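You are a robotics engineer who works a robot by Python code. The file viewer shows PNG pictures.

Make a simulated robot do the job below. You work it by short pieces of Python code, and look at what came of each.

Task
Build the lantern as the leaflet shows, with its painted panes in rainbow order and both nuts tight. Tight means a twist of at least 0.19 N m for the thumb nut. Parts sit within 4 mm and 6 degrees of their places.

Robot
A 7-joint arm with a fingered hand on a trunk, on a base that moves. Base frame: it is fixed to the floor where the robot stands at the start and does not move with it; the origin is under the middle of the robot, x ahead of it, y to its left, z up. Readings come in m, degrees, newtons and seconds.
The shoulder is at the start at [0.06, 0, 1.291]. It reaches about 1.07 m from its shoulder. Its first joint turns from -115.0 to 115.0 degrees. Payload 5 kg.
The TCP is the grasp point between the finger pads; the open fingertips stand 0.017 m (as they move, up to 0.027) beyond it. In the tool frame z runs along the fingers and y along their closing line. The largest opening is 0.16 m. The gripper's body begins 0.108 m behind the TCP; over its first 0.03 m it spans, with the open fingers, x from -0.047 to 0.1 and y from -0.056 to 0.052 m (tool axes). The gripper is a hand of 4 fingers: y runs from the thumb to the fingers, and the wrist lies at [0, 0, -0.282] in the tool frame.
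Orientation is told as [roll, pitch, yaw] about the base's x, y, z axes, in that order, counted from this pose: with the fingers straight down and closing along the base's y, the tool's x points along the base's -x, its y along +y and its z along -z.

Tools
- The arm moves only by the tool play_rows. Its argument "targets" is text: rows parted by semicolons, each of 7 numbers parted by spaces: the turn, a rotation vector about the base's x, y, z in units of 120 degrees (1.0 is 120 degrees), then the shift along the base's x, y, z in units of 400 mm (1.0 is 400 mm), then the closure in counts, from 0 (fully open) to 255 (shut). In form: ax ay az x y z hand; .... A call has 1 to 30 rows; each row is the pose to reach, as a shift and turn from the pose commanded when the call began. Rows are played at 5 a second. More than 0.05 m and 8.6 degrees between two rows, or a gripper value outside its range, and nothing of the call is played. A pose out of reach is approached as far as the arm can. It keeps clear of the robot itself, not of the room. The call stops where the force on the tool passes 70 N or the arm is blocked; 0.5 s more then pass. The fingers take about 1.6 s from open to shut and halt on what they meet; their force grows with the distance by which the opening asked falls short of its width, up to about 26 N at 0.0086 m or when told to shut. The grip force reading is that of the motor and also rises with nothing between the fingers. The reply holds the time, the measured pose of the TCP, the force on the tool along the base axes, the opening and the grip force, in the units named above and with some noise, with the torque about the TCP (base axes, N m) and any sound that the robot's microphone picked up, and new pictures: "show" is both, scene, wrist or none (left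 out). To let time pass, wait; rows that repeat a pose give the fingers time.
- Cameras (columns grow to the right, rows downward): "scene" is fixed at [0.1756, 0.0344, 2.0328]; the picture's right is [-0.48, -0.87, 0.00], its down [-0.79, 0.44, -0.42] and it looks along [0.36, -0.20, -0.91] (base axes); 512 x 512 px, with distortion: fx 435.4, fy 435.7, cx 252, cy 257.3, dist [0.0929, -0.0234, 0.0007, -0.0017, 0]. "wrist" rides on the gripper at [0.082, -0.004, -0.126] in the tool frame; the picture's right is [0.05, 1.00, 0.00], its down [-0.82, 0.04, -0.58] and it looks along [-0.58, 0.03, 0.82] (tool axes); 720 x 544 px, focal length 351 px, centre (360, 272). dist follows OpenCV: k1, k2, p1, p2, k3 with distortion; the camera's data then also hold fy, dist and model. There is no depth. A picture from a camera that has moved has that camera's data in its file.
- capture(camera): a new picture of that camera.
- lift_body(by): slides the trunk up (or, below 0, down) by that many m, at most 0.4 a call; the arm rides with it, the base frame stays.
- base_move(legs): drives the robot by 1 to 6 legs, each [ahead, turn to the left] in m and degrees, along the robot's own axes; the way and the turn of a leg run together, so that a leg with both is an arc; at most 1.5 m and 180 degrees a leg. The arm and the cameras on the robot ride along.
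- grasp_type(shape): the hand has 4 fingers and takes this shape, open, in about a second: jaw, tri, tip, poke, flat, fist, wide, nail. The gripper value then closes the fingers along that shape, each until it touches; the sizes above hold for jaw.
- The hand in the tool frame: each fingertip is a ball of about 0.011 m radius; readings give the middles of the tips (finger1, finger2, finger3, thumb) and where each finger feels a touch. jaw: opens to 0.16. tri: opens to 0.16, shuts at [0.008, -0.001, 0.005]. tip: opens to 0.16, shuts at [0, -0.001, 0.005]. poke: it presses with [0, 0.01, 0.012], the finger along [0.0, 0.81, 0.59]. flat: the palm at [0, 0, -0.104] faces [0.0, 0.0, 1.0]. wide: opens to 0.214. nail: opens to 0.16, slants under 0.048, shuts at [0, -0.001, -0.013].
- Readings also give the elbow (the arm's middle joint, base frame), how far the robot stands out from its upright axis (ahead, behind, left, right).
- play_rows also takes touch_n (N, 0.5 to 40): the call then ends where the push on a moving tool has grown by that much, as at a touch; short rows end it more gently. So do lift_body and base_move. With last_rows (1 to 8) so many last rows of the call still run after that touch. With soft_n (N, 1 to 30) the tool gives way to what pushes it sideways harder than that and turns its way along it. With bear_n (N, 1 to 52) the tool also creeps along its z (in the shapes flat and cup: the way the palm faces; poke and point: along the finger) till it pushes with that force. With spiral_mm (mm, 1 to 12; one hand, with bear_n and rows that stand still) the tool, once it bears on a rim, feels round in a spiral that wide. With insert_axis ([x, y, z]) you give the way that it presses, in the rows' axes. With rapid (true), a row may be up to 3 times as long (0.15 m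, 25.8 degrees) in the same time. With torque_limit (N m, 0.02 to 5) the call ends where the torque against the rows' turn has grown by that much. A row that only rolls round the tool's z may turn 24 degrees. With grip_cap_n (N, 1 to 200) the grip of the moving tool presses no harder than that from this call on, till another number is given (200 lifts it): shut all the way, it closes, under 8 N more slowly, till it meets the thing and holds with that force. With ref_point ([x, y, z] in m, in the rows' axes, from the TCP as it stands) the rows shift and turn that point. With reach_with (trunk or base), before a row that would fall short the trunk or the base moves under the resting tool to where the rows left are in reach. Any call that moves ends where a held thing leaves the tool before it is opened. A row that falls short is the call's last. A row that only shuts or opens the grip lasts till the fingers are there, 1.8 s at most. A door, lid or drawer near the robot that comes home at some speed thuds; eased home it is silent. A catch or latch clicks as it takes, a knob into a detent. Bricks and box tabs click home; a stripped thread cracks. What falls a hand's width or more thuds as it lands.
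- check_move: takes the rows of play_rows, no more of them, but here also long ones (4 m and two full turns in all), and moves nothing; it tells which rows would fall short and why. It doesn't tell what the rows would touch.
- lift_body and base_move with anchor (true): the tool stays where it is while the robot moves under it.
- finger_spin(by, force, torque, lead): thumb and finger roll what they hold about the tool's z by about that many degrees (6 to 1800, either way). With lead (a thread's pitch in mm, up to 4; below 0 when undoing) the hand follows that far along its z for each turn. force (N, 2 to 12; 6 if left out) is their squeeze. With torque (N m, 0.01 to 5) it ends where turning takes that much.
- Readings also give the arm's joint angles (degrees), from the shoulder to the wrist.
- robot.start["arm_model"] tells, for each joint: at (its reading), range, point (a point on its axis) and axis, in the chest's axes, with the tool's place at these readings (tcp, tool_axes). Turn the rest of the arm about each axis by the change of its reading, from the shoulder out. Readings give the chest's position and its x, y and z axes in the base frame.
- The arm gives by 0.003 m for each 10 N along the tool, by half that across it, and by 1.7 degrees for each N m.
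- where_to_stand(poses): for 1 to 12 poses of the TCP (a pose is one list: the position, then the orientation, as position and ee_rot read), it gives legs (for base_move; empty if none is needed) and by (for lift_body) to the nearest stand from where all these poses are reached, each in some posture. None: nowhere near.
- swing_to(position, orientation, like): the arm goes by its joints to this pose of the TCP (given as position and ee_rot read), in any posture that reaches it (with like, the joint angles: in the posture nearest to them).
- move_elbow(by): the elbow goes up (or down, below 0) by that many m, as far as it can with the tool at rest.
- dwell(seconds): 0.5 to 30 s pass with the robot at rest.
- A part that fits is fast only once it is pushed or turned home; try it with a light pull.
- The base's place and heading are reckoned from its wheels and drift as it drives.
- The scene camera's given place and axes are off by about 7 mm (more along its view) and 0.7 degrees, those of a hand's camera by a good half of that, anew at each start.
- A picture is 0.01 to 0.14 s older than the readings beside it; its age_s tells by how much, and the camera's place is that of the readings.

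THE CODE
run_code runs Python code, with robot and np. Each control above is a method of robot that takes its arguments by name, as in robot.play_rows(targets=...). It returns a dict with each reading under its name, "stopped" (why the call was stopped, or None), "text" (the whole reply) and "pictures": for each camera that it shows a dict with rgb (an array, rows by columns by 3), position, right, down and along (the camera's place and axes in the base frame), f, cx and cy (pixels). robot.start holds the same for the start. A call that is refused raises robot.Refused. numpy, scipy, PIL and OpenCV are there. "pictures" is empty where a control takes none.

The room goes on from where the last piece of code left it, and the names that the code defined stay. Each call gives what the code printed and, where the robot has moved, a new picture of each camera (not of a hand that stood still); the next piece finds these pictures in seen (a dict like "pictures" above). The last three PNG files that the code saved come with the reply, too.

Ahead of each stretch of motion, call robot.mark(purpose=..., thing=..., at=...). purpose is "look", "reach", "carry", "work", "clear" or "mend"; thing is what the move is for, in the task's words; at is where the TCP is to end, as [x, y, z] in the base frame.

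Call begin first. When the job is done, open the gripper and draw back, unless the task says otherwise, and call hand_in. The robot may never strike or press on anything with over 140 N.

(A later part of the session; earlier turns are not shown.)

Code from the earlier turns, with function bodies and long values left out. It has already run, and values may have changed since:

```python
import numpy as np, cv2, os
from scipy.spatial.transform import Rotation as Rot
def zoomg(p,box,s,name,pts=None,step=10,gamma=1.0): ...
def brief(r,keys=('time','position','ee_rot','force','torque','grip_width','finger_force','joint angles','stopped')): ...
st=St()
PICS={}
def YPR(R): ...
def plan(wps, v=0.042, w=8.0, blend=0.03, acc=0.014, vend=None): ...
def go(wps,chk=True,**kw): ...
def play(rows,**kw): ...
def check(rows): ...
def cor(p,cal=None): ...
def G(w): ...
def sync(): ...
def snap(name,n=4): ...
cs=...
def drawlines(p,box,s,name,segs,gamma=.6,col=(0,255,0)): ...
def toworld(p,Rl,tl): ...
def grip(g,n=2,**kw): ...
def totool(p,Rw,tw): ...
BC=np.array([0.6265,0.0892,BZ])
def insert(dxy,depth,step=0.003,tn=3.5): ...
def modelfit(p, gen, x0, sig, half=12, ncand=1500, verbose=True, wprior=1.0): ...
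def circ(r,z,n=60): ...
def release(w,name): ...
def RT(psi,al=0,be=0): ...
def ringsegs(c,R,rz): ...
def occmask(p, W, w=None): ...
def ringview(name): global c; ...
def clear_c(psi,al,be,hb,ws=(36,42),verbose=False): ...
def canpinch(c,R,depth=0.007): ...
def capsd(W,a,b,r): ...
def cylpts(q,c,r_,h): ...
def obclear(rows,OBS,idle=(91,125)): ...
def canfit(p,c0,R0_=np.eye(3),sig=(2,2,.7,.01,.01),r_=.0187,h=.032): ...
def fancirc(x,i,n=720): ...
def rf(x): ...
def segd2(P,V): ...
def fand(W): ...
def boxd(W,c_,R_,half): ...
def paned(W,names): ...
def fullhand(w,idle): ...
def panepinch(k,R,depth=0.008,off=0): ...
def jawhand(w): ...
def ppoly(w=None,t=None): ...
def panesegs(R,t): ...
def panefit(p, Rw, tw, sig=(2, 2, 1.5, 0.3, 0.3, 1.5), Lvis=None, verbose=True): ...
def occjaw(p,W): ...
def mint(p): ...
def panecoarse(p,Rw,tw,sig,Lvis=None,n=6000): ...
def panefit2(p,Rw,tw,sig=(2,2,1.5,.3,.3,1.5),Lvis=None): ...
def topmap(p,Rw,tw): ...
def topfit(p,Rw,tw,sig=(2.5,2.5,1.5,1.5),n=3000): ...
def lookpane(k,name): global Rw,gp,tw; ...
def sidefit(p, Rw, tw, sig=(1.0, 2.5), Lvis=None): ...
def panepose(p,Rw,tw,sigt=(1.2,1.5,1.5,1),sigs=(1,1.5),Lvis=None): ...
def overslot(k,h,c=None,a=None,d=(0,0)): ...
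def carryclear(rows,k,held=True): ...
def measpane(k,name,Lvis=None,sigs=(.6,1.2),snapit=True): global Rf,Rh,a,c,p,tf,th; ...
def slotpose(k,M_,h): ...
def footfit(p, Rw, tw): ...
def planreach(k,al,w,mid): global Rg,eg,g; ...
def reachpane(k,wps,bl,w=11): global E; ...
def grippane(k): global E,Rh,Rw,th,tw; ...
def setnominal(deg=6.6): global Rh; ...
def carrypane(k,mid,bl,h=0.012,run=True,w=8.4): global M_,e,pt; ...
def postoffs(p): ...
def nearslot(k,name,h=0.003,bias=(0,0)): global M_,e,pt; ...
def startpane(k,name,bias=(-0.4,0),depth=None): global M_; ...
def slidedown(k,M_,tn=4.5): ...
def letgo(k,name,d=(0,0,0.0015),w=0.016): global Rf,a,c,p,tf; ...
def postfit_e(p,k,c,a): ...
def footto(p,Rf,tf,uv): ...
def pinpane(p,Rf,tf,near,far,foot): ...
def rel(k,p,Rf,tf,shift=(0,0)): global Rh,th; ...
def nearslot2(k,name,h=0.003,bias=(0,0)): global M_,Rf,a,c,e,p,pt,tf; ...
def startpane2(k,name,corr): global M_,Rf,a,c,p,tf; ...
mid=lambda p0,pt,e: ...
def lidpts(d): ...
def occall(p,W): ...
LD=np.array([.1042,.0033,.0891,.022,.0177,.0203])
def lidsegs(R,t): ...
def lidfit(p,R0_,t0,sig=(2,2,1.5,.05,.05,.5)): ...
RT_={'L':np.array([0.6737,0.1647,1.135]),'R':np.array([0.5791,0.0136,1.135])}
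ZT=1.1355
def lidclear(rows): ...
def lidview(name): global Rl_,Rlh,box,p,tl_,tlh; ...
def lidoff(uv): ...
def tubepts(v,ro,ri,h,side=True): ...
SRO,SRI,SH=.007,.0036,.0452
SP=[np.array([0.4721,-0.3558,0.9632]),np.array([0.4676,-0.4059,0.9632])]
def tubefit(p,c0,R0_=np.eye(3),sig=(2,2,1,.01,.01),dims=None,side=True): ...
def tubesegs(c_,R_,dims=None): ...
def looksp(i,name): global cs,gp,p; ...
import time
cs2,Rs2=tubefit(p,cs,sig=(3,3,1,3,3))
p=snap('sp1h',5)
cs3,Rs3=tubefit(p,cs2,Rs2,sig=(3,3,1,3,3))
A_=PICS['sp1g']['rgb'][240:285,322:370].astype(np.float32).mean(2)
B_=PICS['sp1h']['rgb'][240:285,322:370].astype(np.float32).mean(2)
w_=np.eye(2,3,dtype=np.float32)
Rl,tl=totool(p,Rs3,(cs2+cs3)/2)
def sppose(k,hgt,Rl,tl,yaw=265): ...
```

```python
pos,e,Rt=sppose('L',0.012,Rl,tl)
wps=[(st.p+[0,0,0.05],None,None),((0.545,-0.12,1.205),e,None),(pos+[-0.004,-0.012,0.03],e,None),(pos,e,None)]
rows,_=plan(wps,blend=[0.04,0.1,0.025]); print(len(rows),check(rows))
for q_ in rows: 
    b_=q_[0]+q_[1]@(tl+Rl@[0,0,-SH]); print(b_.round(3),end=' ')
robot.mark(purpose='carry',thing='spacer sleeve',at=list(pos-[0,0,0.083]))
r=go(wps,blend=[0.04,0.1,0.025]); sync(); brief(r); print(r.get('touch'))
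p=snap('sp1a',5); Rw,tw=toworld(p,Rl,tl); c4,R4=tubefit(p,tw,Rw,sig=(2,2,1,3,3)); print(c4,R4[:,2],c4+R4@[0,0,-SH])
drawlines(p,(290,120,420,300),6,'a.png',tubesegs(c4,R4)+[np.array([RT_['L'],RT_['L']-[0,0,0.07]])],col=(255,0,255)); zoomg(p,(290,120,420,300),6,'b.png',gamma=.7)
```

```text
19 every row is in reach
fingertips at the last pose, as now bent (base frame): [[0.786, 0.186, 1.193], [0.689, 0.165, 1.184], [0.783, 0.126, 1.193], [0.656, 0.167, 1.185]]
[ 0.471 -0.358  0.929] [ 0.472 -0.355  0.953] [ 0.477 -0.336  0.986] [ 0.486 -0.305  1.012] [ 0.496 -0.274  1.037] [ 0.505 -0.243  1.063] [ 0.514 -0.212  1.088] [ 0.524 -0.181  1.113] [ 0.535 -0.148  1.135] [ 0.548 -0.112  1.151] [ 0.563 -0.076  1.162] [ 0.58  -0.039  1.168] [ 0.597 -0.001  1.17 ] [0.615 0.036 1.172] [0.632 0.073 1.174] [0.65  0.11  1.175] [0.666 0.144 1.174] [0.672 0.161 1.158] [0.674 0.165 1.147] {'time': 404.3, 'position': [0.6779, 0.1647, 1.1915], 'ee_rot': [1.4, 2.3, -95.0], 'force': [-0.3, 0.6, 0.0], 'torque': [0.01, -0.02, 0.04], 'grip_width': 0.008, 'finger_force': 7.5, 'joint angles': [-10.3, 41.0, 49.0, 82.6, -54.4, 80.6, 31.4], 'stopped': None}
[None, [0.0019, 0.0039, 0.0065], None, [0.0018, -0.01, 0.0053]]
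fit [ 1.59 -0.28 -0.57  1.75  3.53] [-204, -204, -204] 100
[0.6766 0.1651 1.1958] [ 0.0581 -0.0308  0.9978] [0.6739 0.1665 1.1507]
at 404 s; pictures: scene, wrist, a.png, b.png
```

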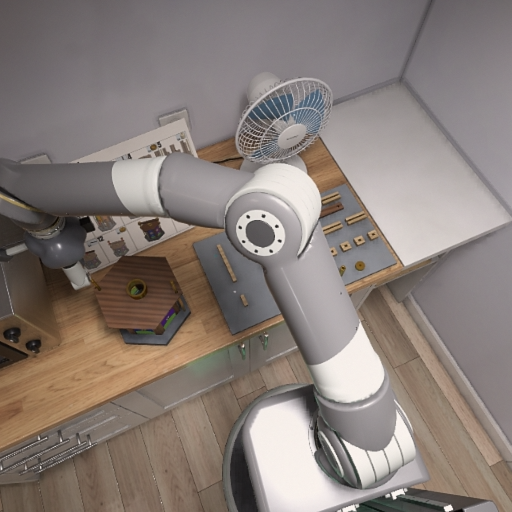

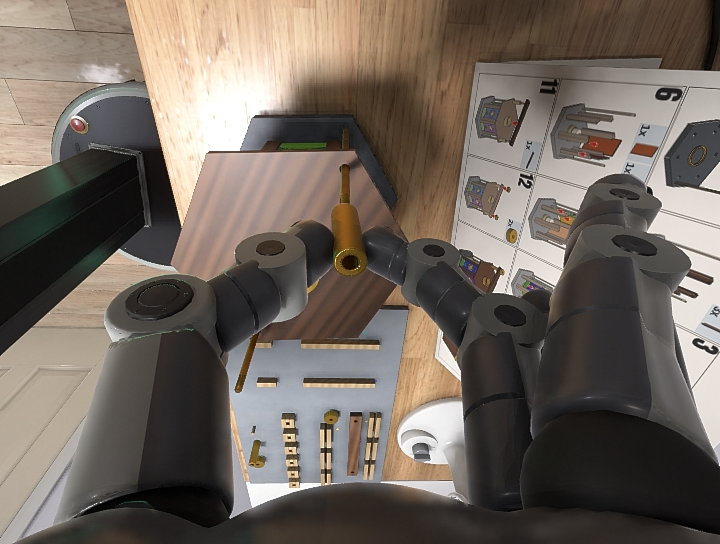

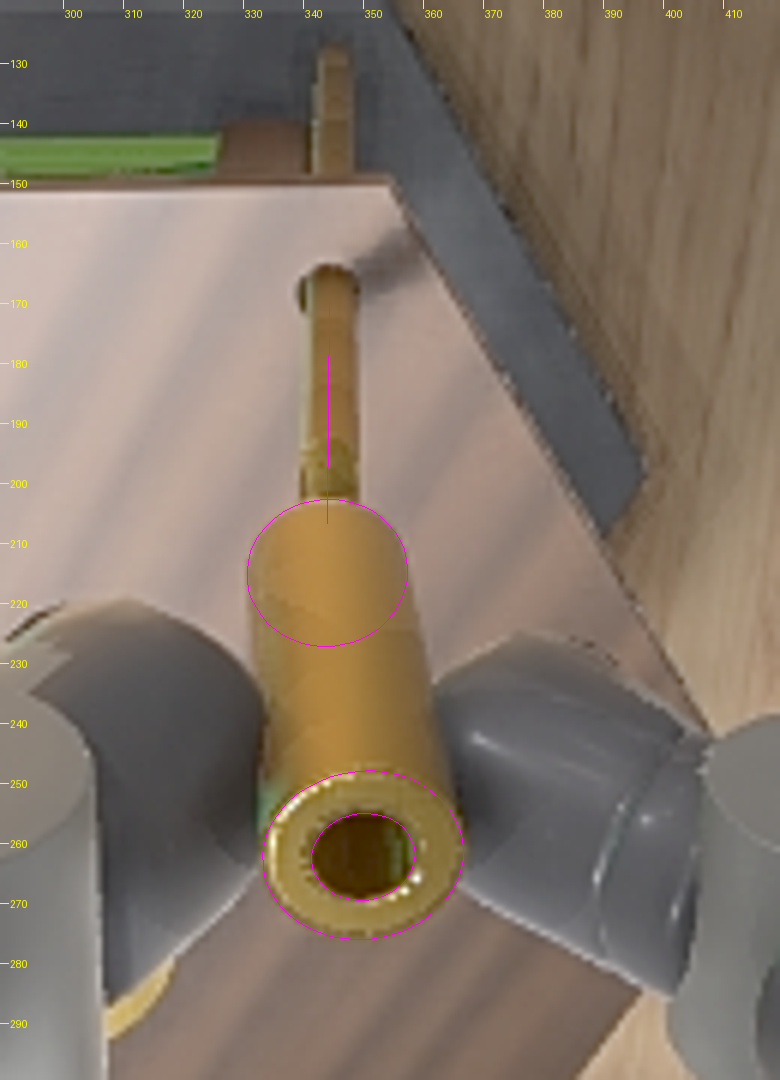

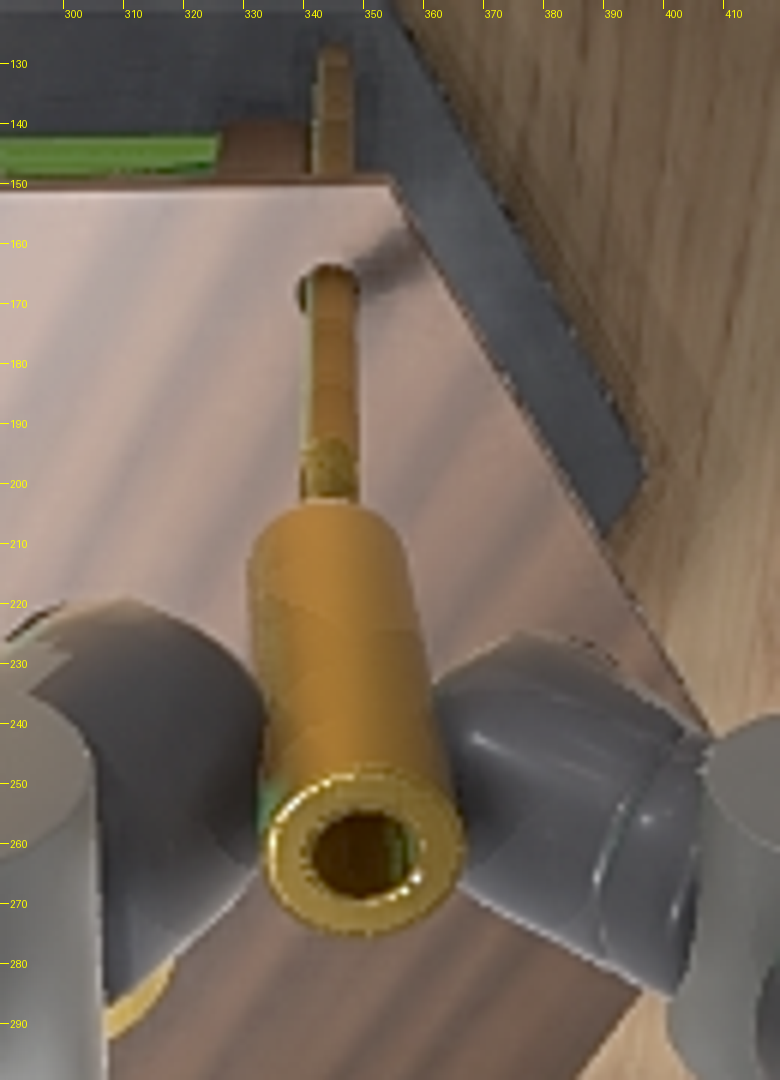

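```python
print(LD)
def rodfit(p,k,ztop=1.125,hr=0.0036,zl=1.0645):
    c0=np.r_[RT_[k][:2],0]; q=cor(p); v=q['position']-c0; a0=np.arctan2(v[1],v[0]); L=[]
    for s in(-1,1):
        n_=24; L.append((np.c_[np.full(n_,.0028*np.cos(a0+s*np.pi/2)),np.full(n_,.0028*np.sin(a0+s*np.pi/2)),np.linspace(zl+.008,ztop,n_)],np.tile([0,0,1.],(n_,1))))
    b=circ(hr,zl,48); kk=(b[0][:,:2]@v[:2]/np.linalg.norm(v[:2]))>-0.001; Pb,Tb=b[0][kk],b[1][kk]
    P=np.vstack([l[0] for l in L]); T=np.vstack([l[1] for l in L])
    def gen(x): return np.vstack([P+c0+np.r_[x[:2],0]*1e-3,Pb+c0+np.r_[x[:2]+x[2:4],0]*1e-3]),np.vstack([T,Tb])
    x=modelfit(p,gen,np.zeros(4),(2,2,.4,.4),half=8,ncand=800); return c0[:2]+x[:2]*1e-3,c0[:2]+(x[:2]+x[2:4])*1e-3
rp,hp=rodfit(p,'L'); print(rp,hp)
segs=ringsegs(np.r_[hp,1.0645],np.eye(3),[(0.0036,0)])+ringsegs(np.r_[rp,ZT],np.eye(3),[(0.002,0),(.0028,-.02),(.0028,-ZT+.925)])
drawlines(p,(320,120,370,220),11,'a.png',segs,col=(255,0,255))
```

```text
[0.1042 0.0038 0.0891 0.022  0.0177 0.0203]
fit [ 0.47  0.32 -0.47  0.1 ] [-180, -180, -180] 76
[0.6742 0.165 ] [0.6737 0.1651]
at 404 s; pictures: a.png
```

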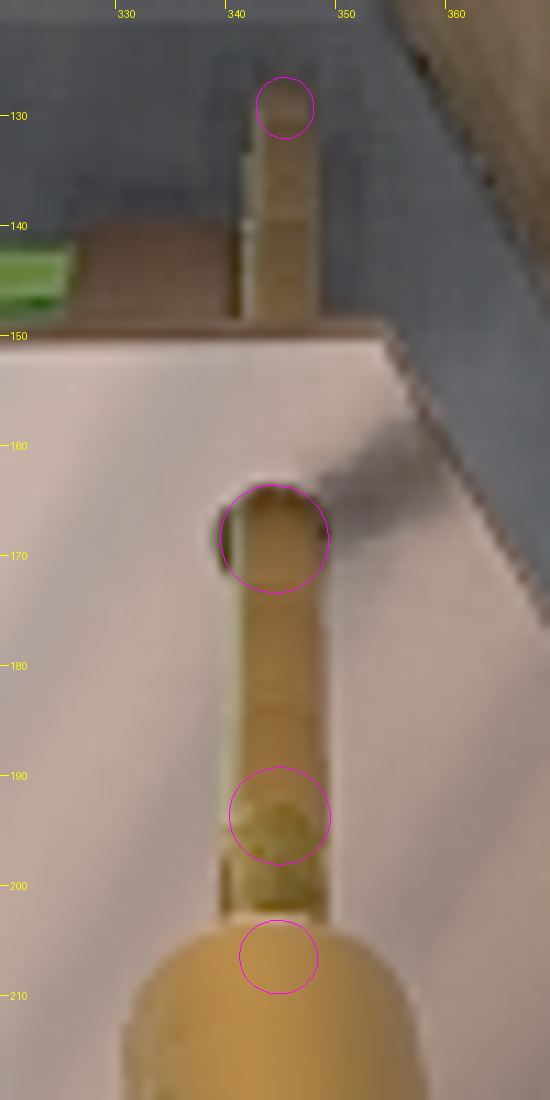

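```python
def upright(p,c_,R_,target_xy,hgt,h=SH):
    Rl_,tl_=totool(p,R_,c_); ax=R_[:,2]; rv=np.cross(ax,[0,0,1]); Rt=Rot.from_rotvec(rv).as_matrix()@p['Rt']
    e=YPR(Rt); e[0]=st.yaw+((e[0]-st.yaw+180)%360-180); return np.r_[target_xy,ZT+hgt+h]-Rt@tl_,e,Rl_,tl_
pos,e,Rl,tl=upright(p,c4,R4,(0.6739,0.1650),0.003); print(pos,e)
r=go([(pos,e,None)],chk=False); sync()
def lookrod(k,name,box=(310,140,390,290)):
    global p,c4,R4,rp,hp,Rl,tl
    p=snap(name,5); Rw,tw=toworld(p,Rl,tl); c4,R4=tubefit(p,tw,Rw,sig=(1,1,.4,2,2)); b_=c4+R4@[0,0,-SH]; rp,hp=rodfit(p,k,1.118); Rl,tl=totool(p,R4,c4)
    print('axis',R4[:,2],'foot',b_,'rod',rp,'hole',hp,'rod-foot mm',((np.r_[rp,ZT]-b_)*1e3).round(1))
    drawlines(p,box,7,'a.png',tubesegs(c4,R4)+ringsegs(np.r_[hp,1.0645],np.eye(3),[(0.0036,0)])+ringsegs(np.r_[rp,ZT],np.eye(3),[(0.002,0),(.0028,-.0155)]),col=(255,0,255)); zoomg(p,box,7,'b.png',gamma=.7)
lookrod('L','sp1b')
```

```text
[0.6757 0.164  1.1795] [265.0994   0.7094   4.8911]
fit [ 0.24  0.16 -0.07 -0.21  0.52] [-193, -193, -193] 100
fit [ 0.89 -0.36 -0.62  0.03] [-164, -164, -164] 76
axis [0.0097 0.0057 0.9999] foot [0.6733 0.1652 1.1361] rod [0.6746 0.1643] hole [0.674  0.1644] rod-foot mm [ 1.3 -0.9 -0.6]
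at 405 s; pictures: scene, wrist, a.png, b.png
```

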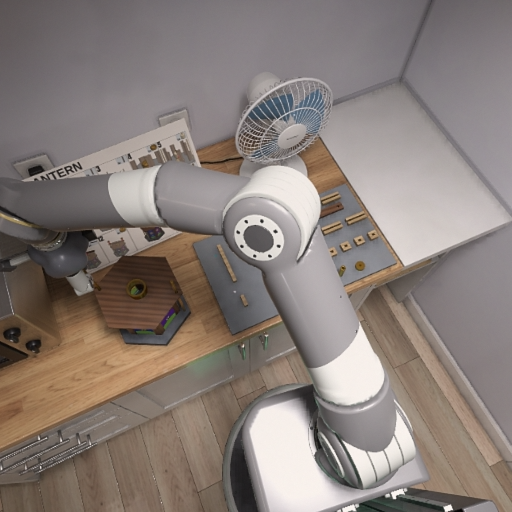

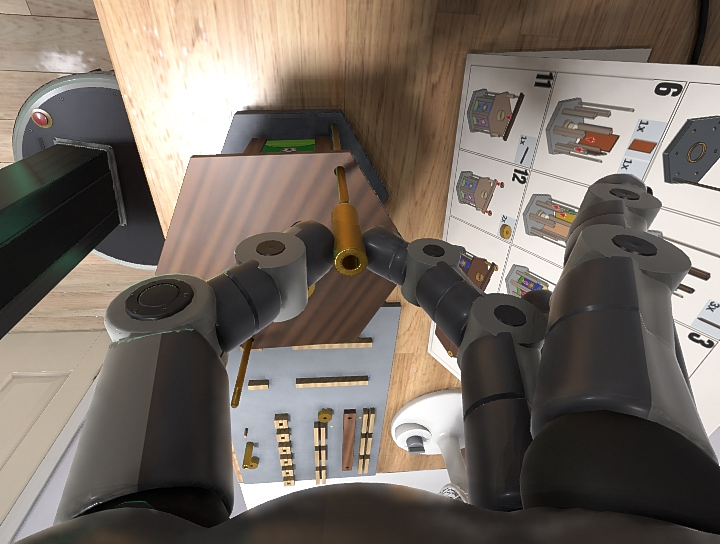

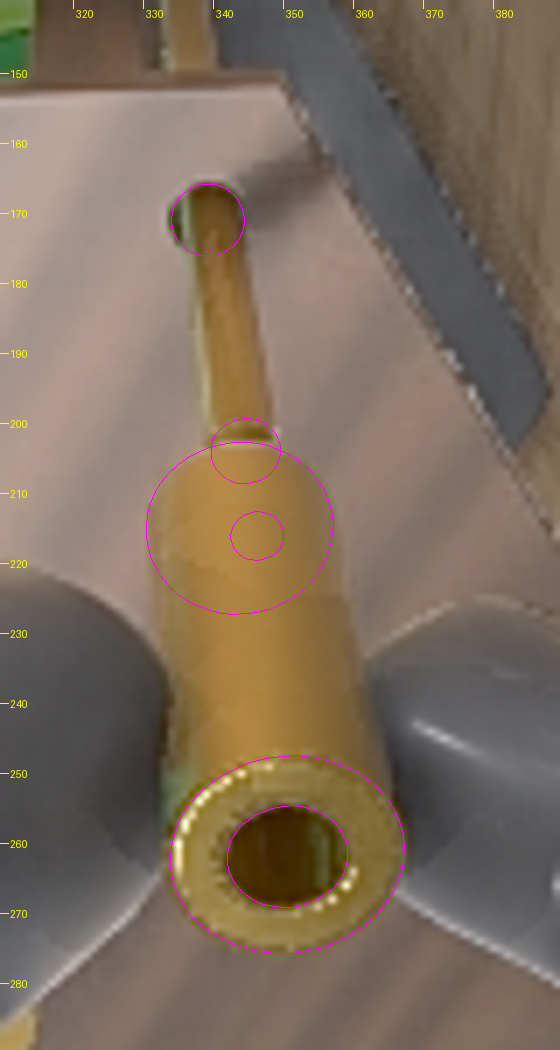

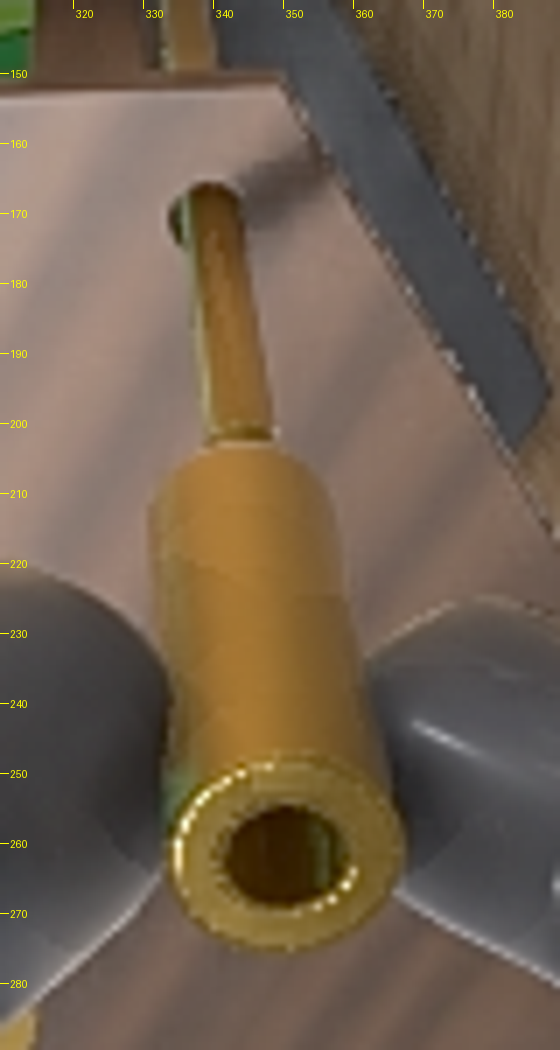

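```python
def slide(dxy,depth,tn=3.5,first=0.009):
    p0=st.p.copy(); pp=p0+np.r_[dxy[:2],0]; Rc=st.R.copy()
    zs=[-0.0003]+list(np.arange(0.003,first+1e-6,0.003)); n=int(np.ceil((depth-0.003-first)/0.005)); zs+=list(np.linspace(first,depth-0.003,n+1)[1:])+[depth]
    r=play([(pp-[0,0,z_],Rc,st.g) for z_ in zs],touch_n=tn); sync(); print('moved',((st.p-p0)*1e3).round(1),r['force'],r['finger_force'],r['stopped'],r.get('sound')); return r
r=slide(np.array([1.0,-0.7])*1e-3,0.0705)
p=snap('sp1c',5); Rw,tw=toworld(p,Rl,tl); c4,R4=tubefit(p,tw,Rw,sig=(1,1,1.5,2,2)); print(c4,R4[:,2],c4+R4@[0,0,-SH])
drawlines(p,(300,160,400,300),7,'a.png',tubesegs(c4,R4),col=(255,0,255))
```

```text
moved [  2.7  -1.3 -61.9] [-0.7, -3.4, -0.6] 7.2 stopped in row 16: the force on the tool changed by as much as was asked; the commanded pose now lies on the row's line, as far along as the tool got None
fit [-1.08 -0.27  0.82  1.13 -0.65] [-187, -187, -187] 103
[0.6753 0.1639 1.1202] [-0.001  -0.014   0.9999] [0.6754 0.1645 1.075 ]
at 409 s; pictures: scene, wrist, a.png
```

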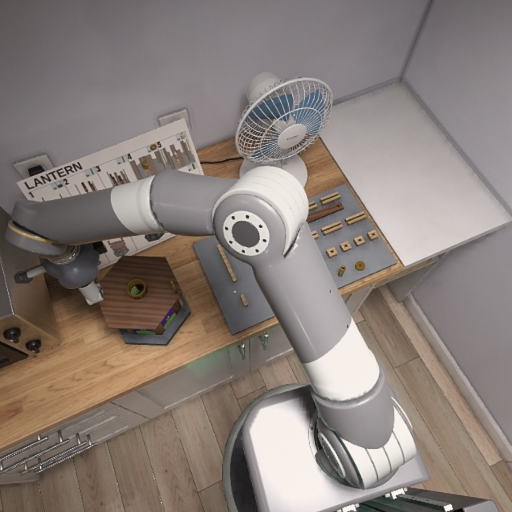

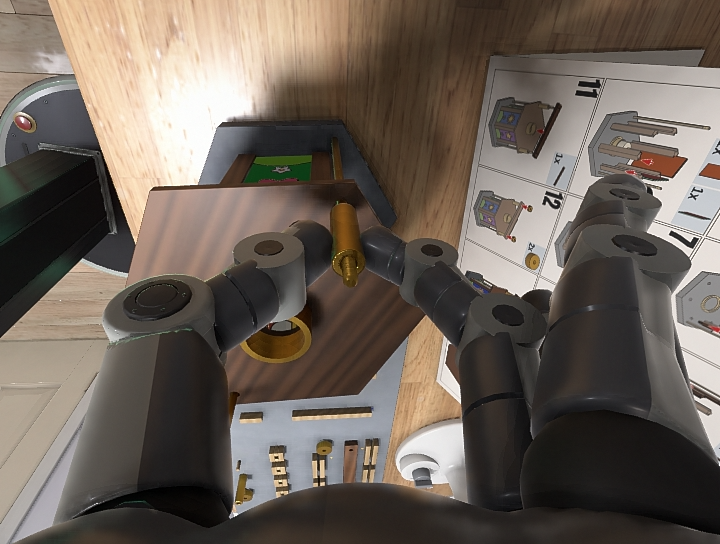

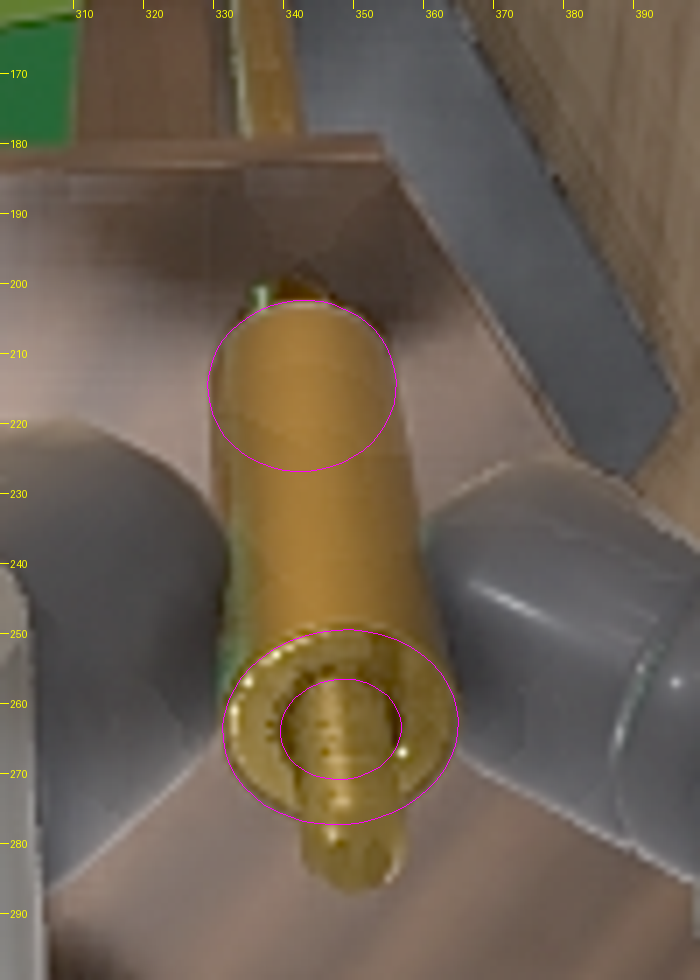

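```python
r=insert(np.array([-0.3,-0.9])*1e-3,0.011,step=0.004,tn=5)
p=snap('sp1d',5); Rw,tw=toworld(p,Rl,tl); c4,R4=tubefit(p,tw,Rw,sig=(1,1,1.5,2,2)); print(c4,R4[:,2],c4+R4@[0,0,-SH])
drawlines(p,(300,160,400,320),6,'a.png',tubesegs(c4,R4),col=(255,0,255))
```

```text
moved [-2.   0.2 -8.9] [0.1, -1.5, 0.8] 7.0 None None
fit [-0.73 -0.18  0.42  0.61 -0.1 ] [-183, -183, -183] 101
[0.6736 0.1642 1.111 ] [ 0.0084 -0.0055  0.9999] [0.6733 0.1644 1.0658]
at 410 s; pictures: scene, wrist, a.png
```

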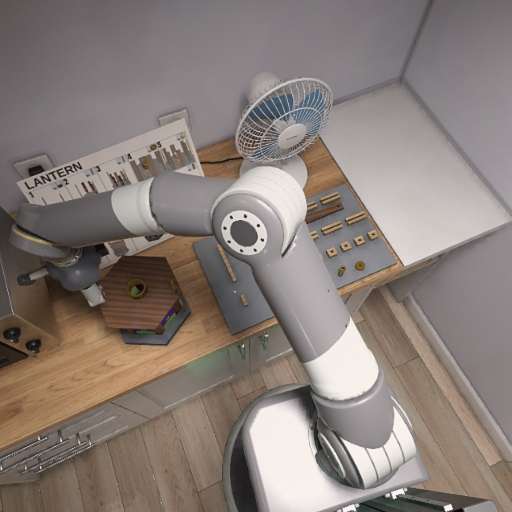

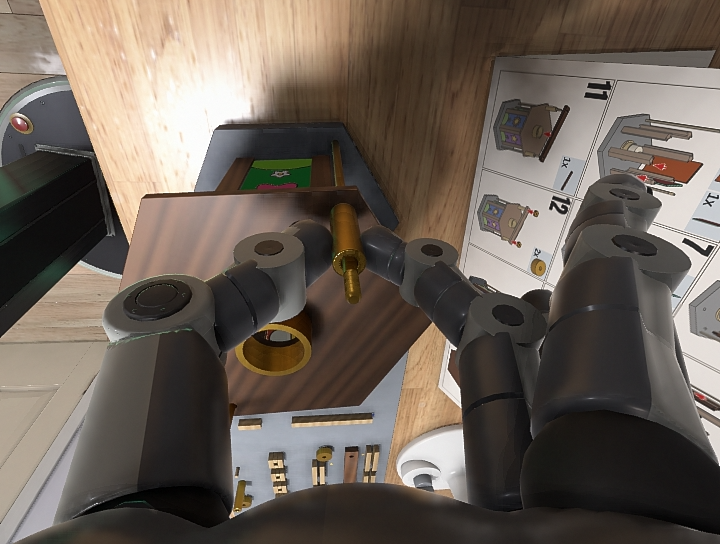

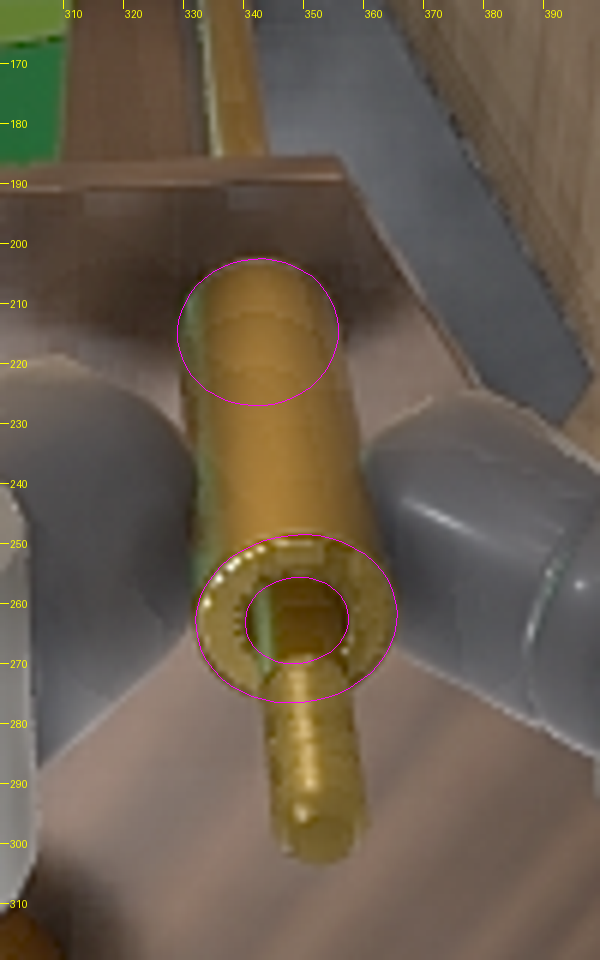

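```python
release(0.03,'spacer sleeve')
Rg=RT(265,-4,0); gp=SP[1]-[0,0,0.009]-Rg@np.array([0.0005,-0.002,0.005]); eg=YPR(Rg); eg[0]=265
wps=[(st.p+[0,0,0.075],None,G(0.034)),((0.56,-0.13,1.185),eg,None),(gp+[0.004,0.02,0.075],eg,None),(gp+[0,0,0.016],eg,G(0.03))]
rows,_=plan(wps,blend=[0.025,0.1,0.045]); print(len(rows),check(rows)); print([q_[0].round(3).tolist() for q_ in rows])
robot.mark(purpose='reach',thing='spacer sleeve',at=list(gp))
r=go(wps,blend=[0.025,0.1,0.045]); sync(); brief(r); looksp(1,'sp2')
```

```text
released 411.5 0.03 [0.4, -0.3, 0.3]
21 every row is in reach
fingertips at the last pose, as now bent (base frame): [[0.593, -0.387, 0.997], [0.495, -0.409, 0.971], [0.585, -0.447, 0.994], [0.442, -0.404, 0.969]]
[[0.676, 0.164, 1.117], [0.676, 0.164, 1.141], [0.673, 0.157, 1.176], [0.658, 0.12, 1.182], [0.644, 0.083, 1.182], [0.629, 0.046, 1.183], [0.615, 0.009, 1.183], [0.6, -0.029, 1.184], [0.585, -0.066, 1.183], [0.571, -0.103, 1.178], [0.558, -0.14, 1.169], [0.545, -0.175, 1.156], [0.533, -0.209, 1.138], [0.522, -0.243, 1.119], [0.511, -0.276, 1.099], [0.499, -0.309, 1.08], [0.488, -0.342, 1.06], [0.478, -0.373, 1.038], [0.472, -0.394, 1.008], [0.47, -0.403, 0.985], [0.469, -0.407, 0.975]]
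{'time': 416.2, 'position': [0.4692, -0.4083, 0.9727], 'ee_rot': [4.2, 0.1, -94.9], 'force': [0.6, 0.1, 0.0], 'torque': [0.01, 0.01, 0.0], 'grip_width': 0.0293, 'finger_force': 0.0, 'joint angles': [54.7, 35.7, 31.1, 126.9, -47.2, 27.0, -7.0], 'stopped': None}
fit [-1.62  0.11 -0.08  0.    0.  ] [-221, -221, -221] 121
[ 0.466  -0.4058  0.9631] hand-target tool [ -2.3   3.6 -14.4]
at 416 s; pictures: scene, wrist, a.png
```

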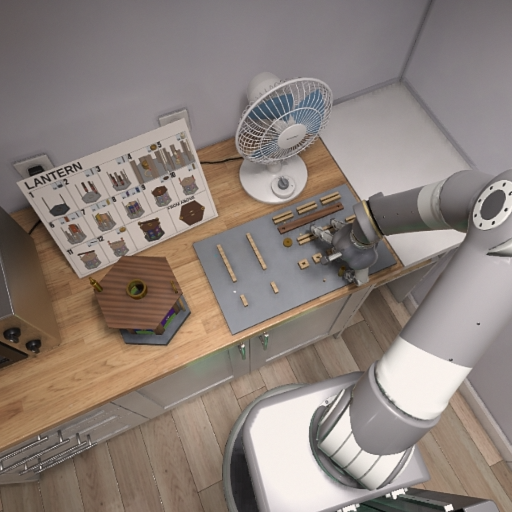

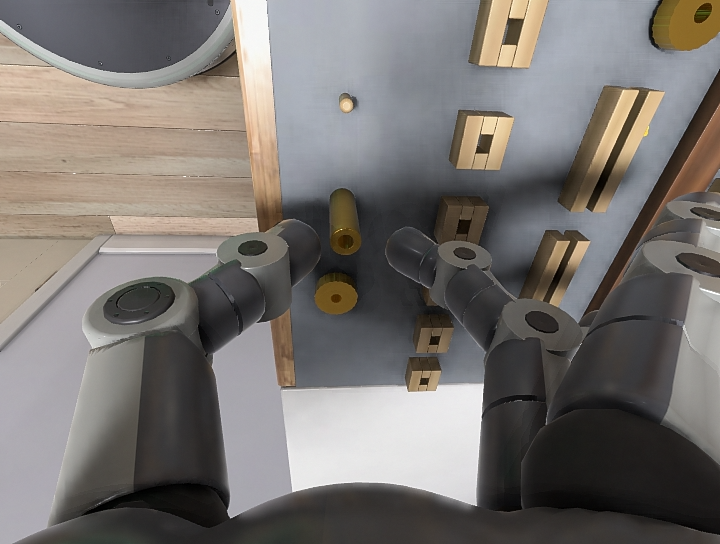

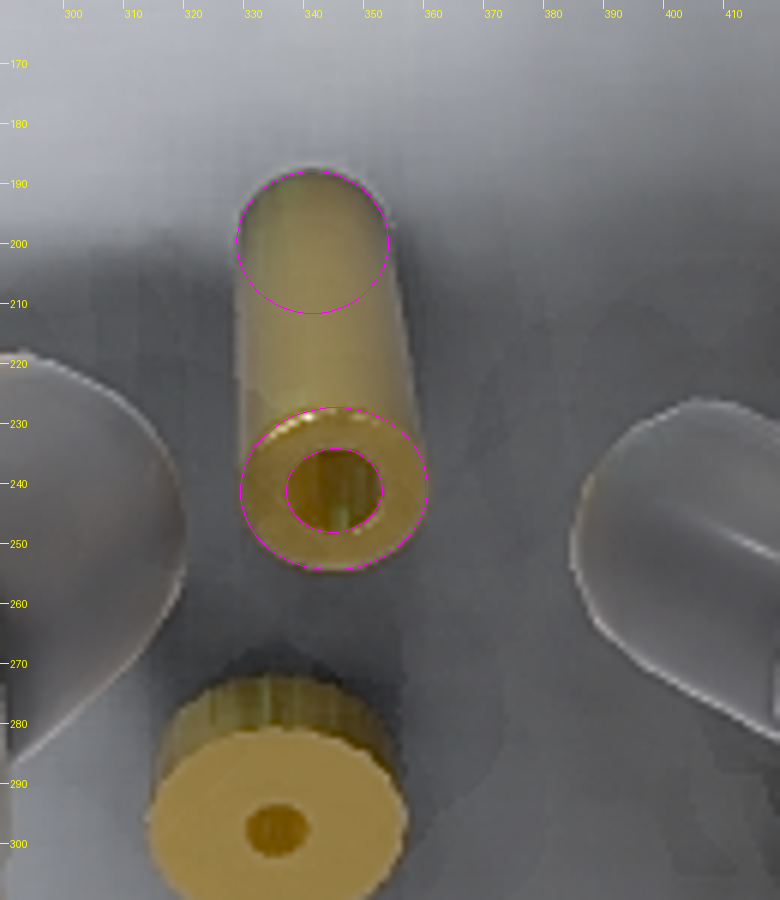

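```python
gp=cs-[0,0,0.009]-st.R@np.array([-0.0007,-0.0015,0.005])
r=go([(gp,eg,G(0.024))],chk=False); sync(); looksp(1,'sp2b')
```

```text
fit [-0.36 -0.51  1.22  0.    0.  ] [-228, -228, -228] 121
[ 0.4672 -0.4064  0.9644] hand-target tool [ 1.4  1.3 -0.5]
at 417 s; pictures: scene, wrist, a.png
```

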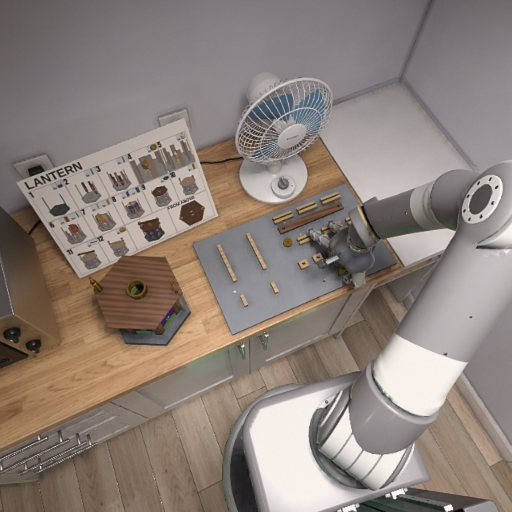

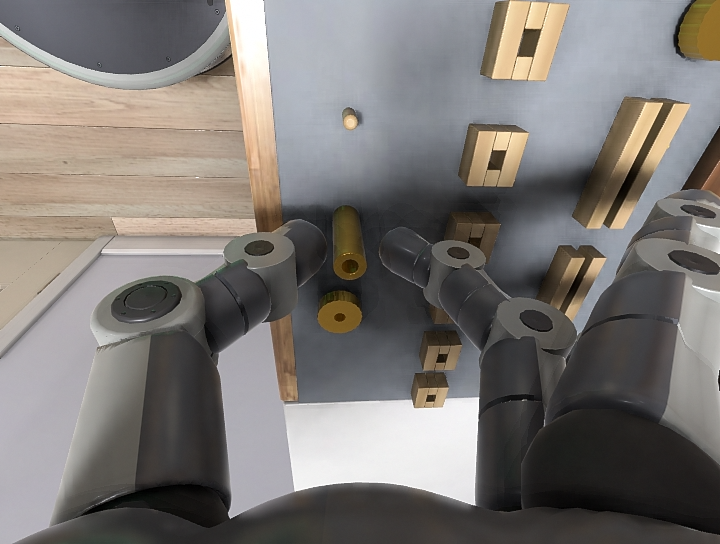

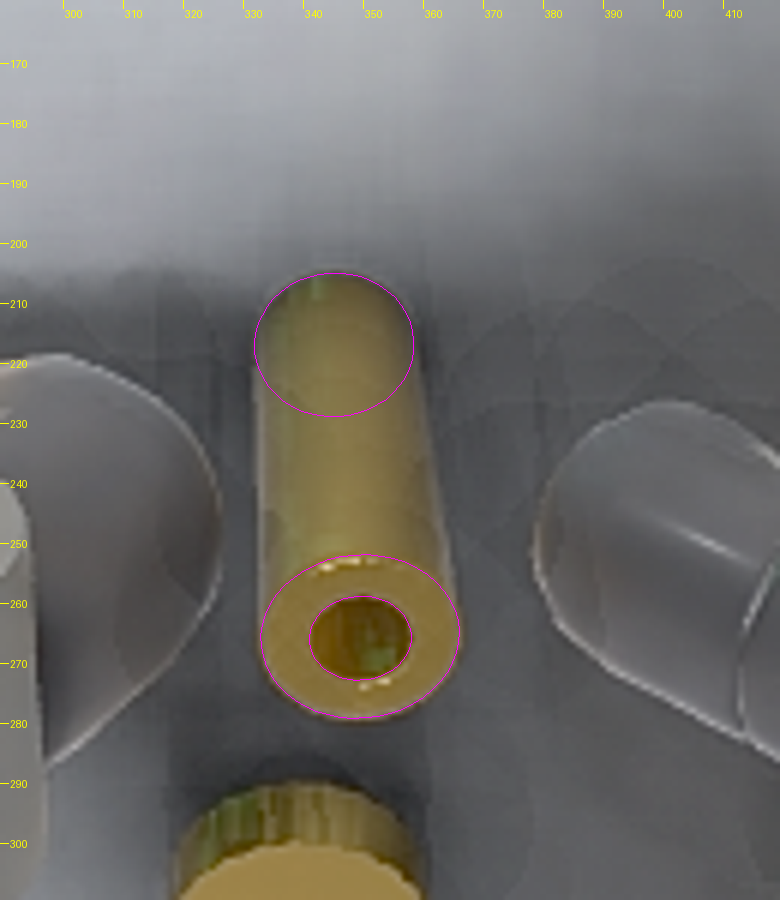

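```python
r=grip(255,2,grip_cap_n=7)
p=snap('sp2g',5); cs2,Rs2=tubefit(p,cs,sig=(3,3,1,3,3)); Rl,tl=totool(p,Rs2,cs2); print(cs2,Rs2[:,2],tl*1e3,Rl[:,2])
drawlines(p,(290,160,420,310),6,'a.png',tubesegs(cs2,Rs2),col=(255,0,255))
```

```text
t 418.8 w 0.0103 F 6.7 touch [None, [-0.0008, 0.0055, 0.0054], None, [-0.0006, -0.008, 0.0047]] tips [[0.0302, 0.1094, -0.0023], [0.0001, 0.014, 0.0051], [-0.0303, 0.1065, -0.0015], [0.0002, -0.0183, 0.0048]] force [-0.1, 0.3, -0.2] None
fit [ 1.69 -0.83 -0.48  1.03  1.78] [-179, -179, -179] 95
[ 0.4689 -0.4072  0.9639] [ 0.0311 -0.0181  0.9994] [-2.1946 -0.0299 -3.2161] [-0.0204  0.1008 -0.9947]
at 419 s; pictures: scene, wrist, a.png
```

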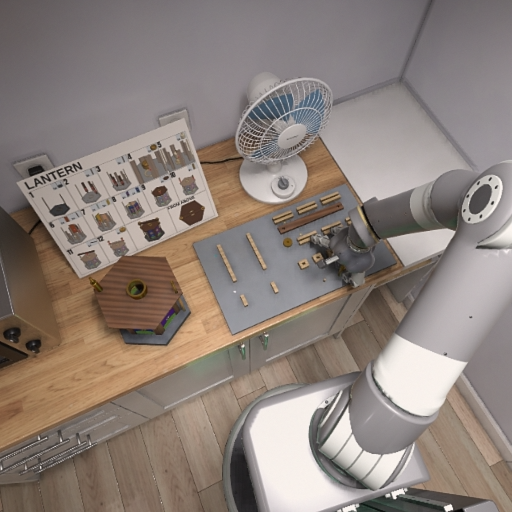

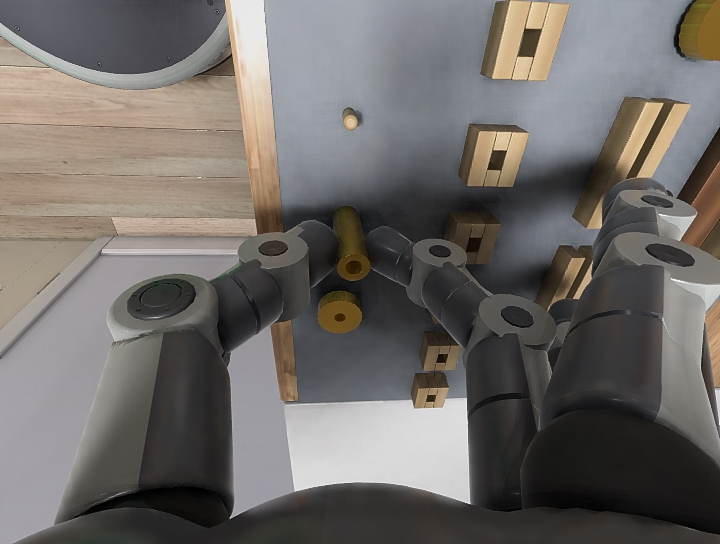

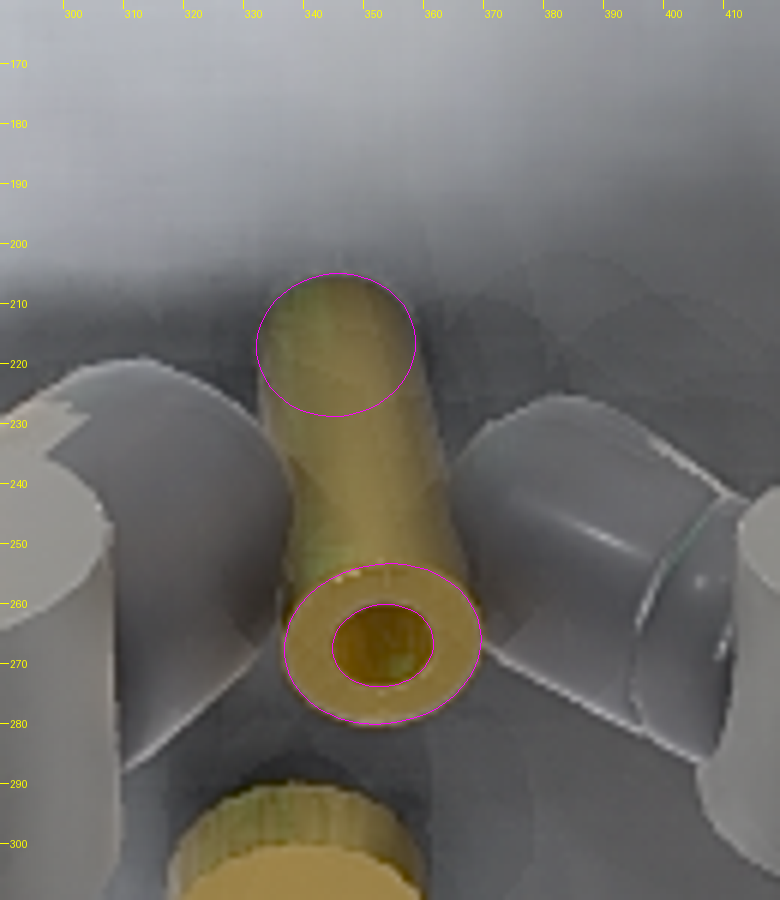

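```python
Rl=Rot.from_rotvec([np.radians(1.0),0,0]).as_matrix()@Rl if (Rot.from_rotvec([np.radians(1.0),0,0]).as_matrix()@Rl)[1,2]<Rl[1,2] else Rot.from_rotvec([np.radians(-1.0),0,0]).as_matrix()@Rl
tl=tl+[0,-0.001,0]; print(Rl[:,2])
pos,e,Rt=sppose('R',0.012,Rl,tl)
wps=[(st.p+[0,0,0.06],None,None),((0.535,-0.14,1.205),e,None),(pos+[-0.004,-0.012,0.026],e,None),(pos,e,None)]
rows,_=plan(wps,blend=[0.025,0.08,0.022]); print(len(rows),check(rows))
for q_ in rows: 
    b_=q_[0]+q_[1]@(tl+Rl@[0,0,-SH]); print(b_.round(3),end=' ')
robot.mark(purpose='carry',thing='spacer sleeve',at=list(pos-[0,0,0.083]))
r=go(wps,blend=[0.025,0.08,0.022]); sync(); brief(r); print(r.get('touch'))
p=snap('sp2a',5); Rw,tw=toworld(p,Rl,tl); c4,R4=tubefit(p,tw,Rw,sig=(2,2,1,3,3)); Rl,tl=totool(p,R4,c4); lookrod('R','sp2a')
```

```text
[-0.0204  0.0835 -0.9963]
16 every row is in reach
fingertips at the last pose, as now bent (base frame): [[0.689, 0.038, 1.2], [0.593, 0.016, 1.184], [0.682, -0.021, 1.201], [0.56, 0.019, 1.184]]
[ 0.467 -0.406  0.93 ] [ 0.467 -0.406  0.954] [ 0.471 -0.392  0.988] [ 0.479 -0.36   1.011] [ 0.487 -0.327  1.034] [ 0.495 -0.294  1.057] [ 0.504 -0.261  1.08 ] [ 0.512 -0.228  1.103] [ 0.52  -0.195  1.125] [ 0.529 -0.161  1.145] [ 0.539 -0.124  1.159] [ 0.55  -0.085  1.167] [ 0.561 -0.046  1.17 ] [ 0.572 -0.009  1.171] [0.578 0.009 1.157] [0.579 0.014 1.147] {'time': 422.5, 'position': [0.579, 0.0199, 1.1881], 'ee_rot': [4.4, -0.7, -95.0], 'force': [-0.5, -0.1, -0.6], 'torque': [0.01, -0.01, 0.02], 'grip_width': 0.0106, 'finger_force': 7.1, 'joint angles': [18.8, 20.5, 61.6, 114.4, -43.4, 64.3, 29.9], 'stopped': None}
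[None, [-0.0006, 0.006, 0.0047], None, [-0.0014, -0.0085, 0.0043]]
fit [ 1.04 -0.47 -0.34 -0.36  1.29] [-223, -223, -223] 94
fit [0. 0. 0. 0. 0.] [-231, -231, -231] 96
fit [ 1.08 -0.37 -0.21 -0.06] [-166, -166, -166] 76
axis [ 0.0258 -0.0011  0.9997] foot [0.5783 0.0161 1.1472] rod [0.5802 0.0132] hole [0.58   0.0132] rod-foot mm [  1.9  -2.9 -11.7]
at 423 s; pictures: scene, wrist, a.png, b.png
```

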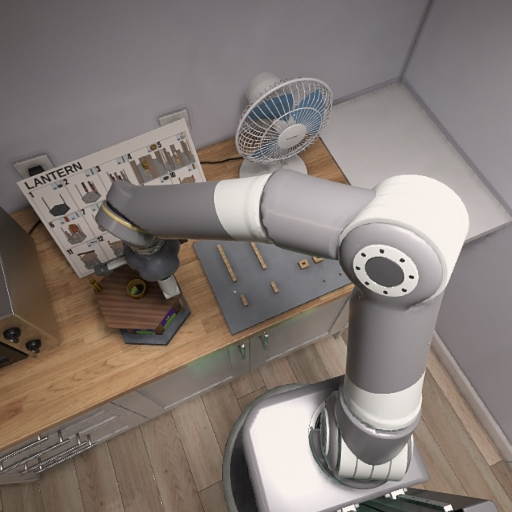

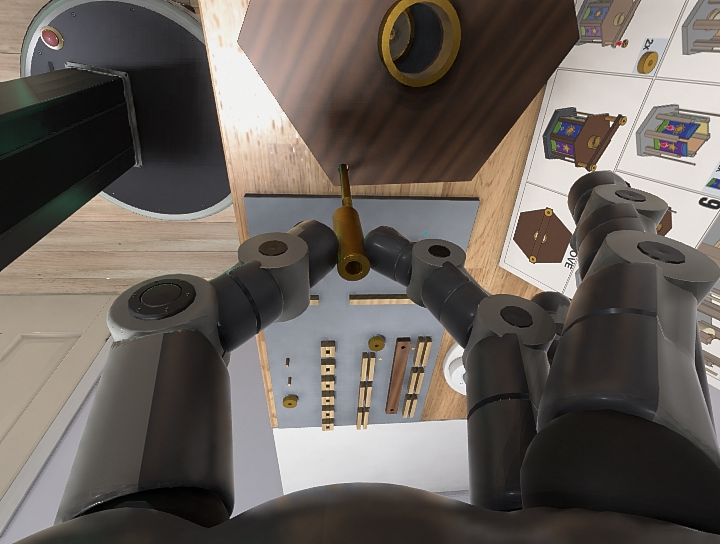

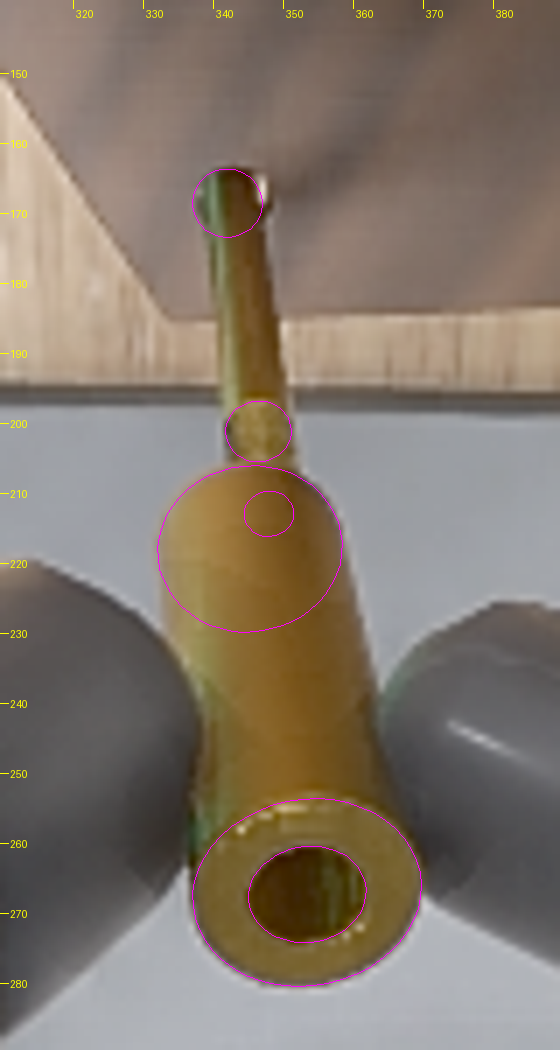

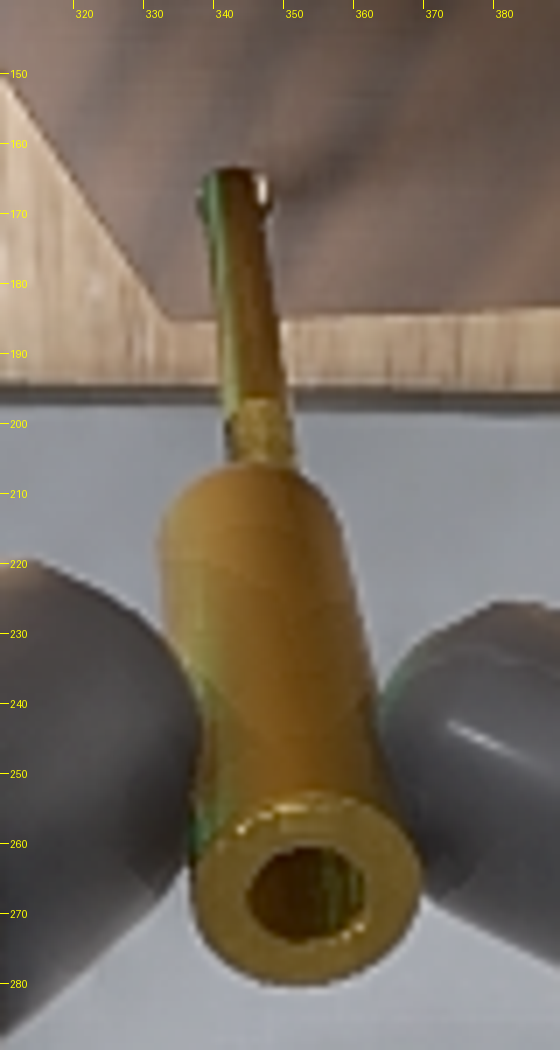

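```python
pos,e,Rl,tl=upright(p,c4,R4,(0.5802,0.0134),0.003); print(pos,e)
r=go([(pos,e,None)],chk=False); sync(); lookrod('R','sp2c')
```

```text
[0.5807 0.0159 1.1809] [265.0087  -0.6954   6.0431]
fit [0. 0. 0. 0. 0.] [-234, -234, -234] 96
fit [0.78 0.76 0.37 0.02] [-167, -167, -167] 76
axis [-0.0005  0.0033  1.    ] foot [0.5798 0.0132 1.1371] rod [0.5799 0.0144] hole [0.5802 0.0144] rod-foot mm [ 0.1  1.2 -1.6]
at 423 s; pictures: scene, wrist, a.png, b.png
```

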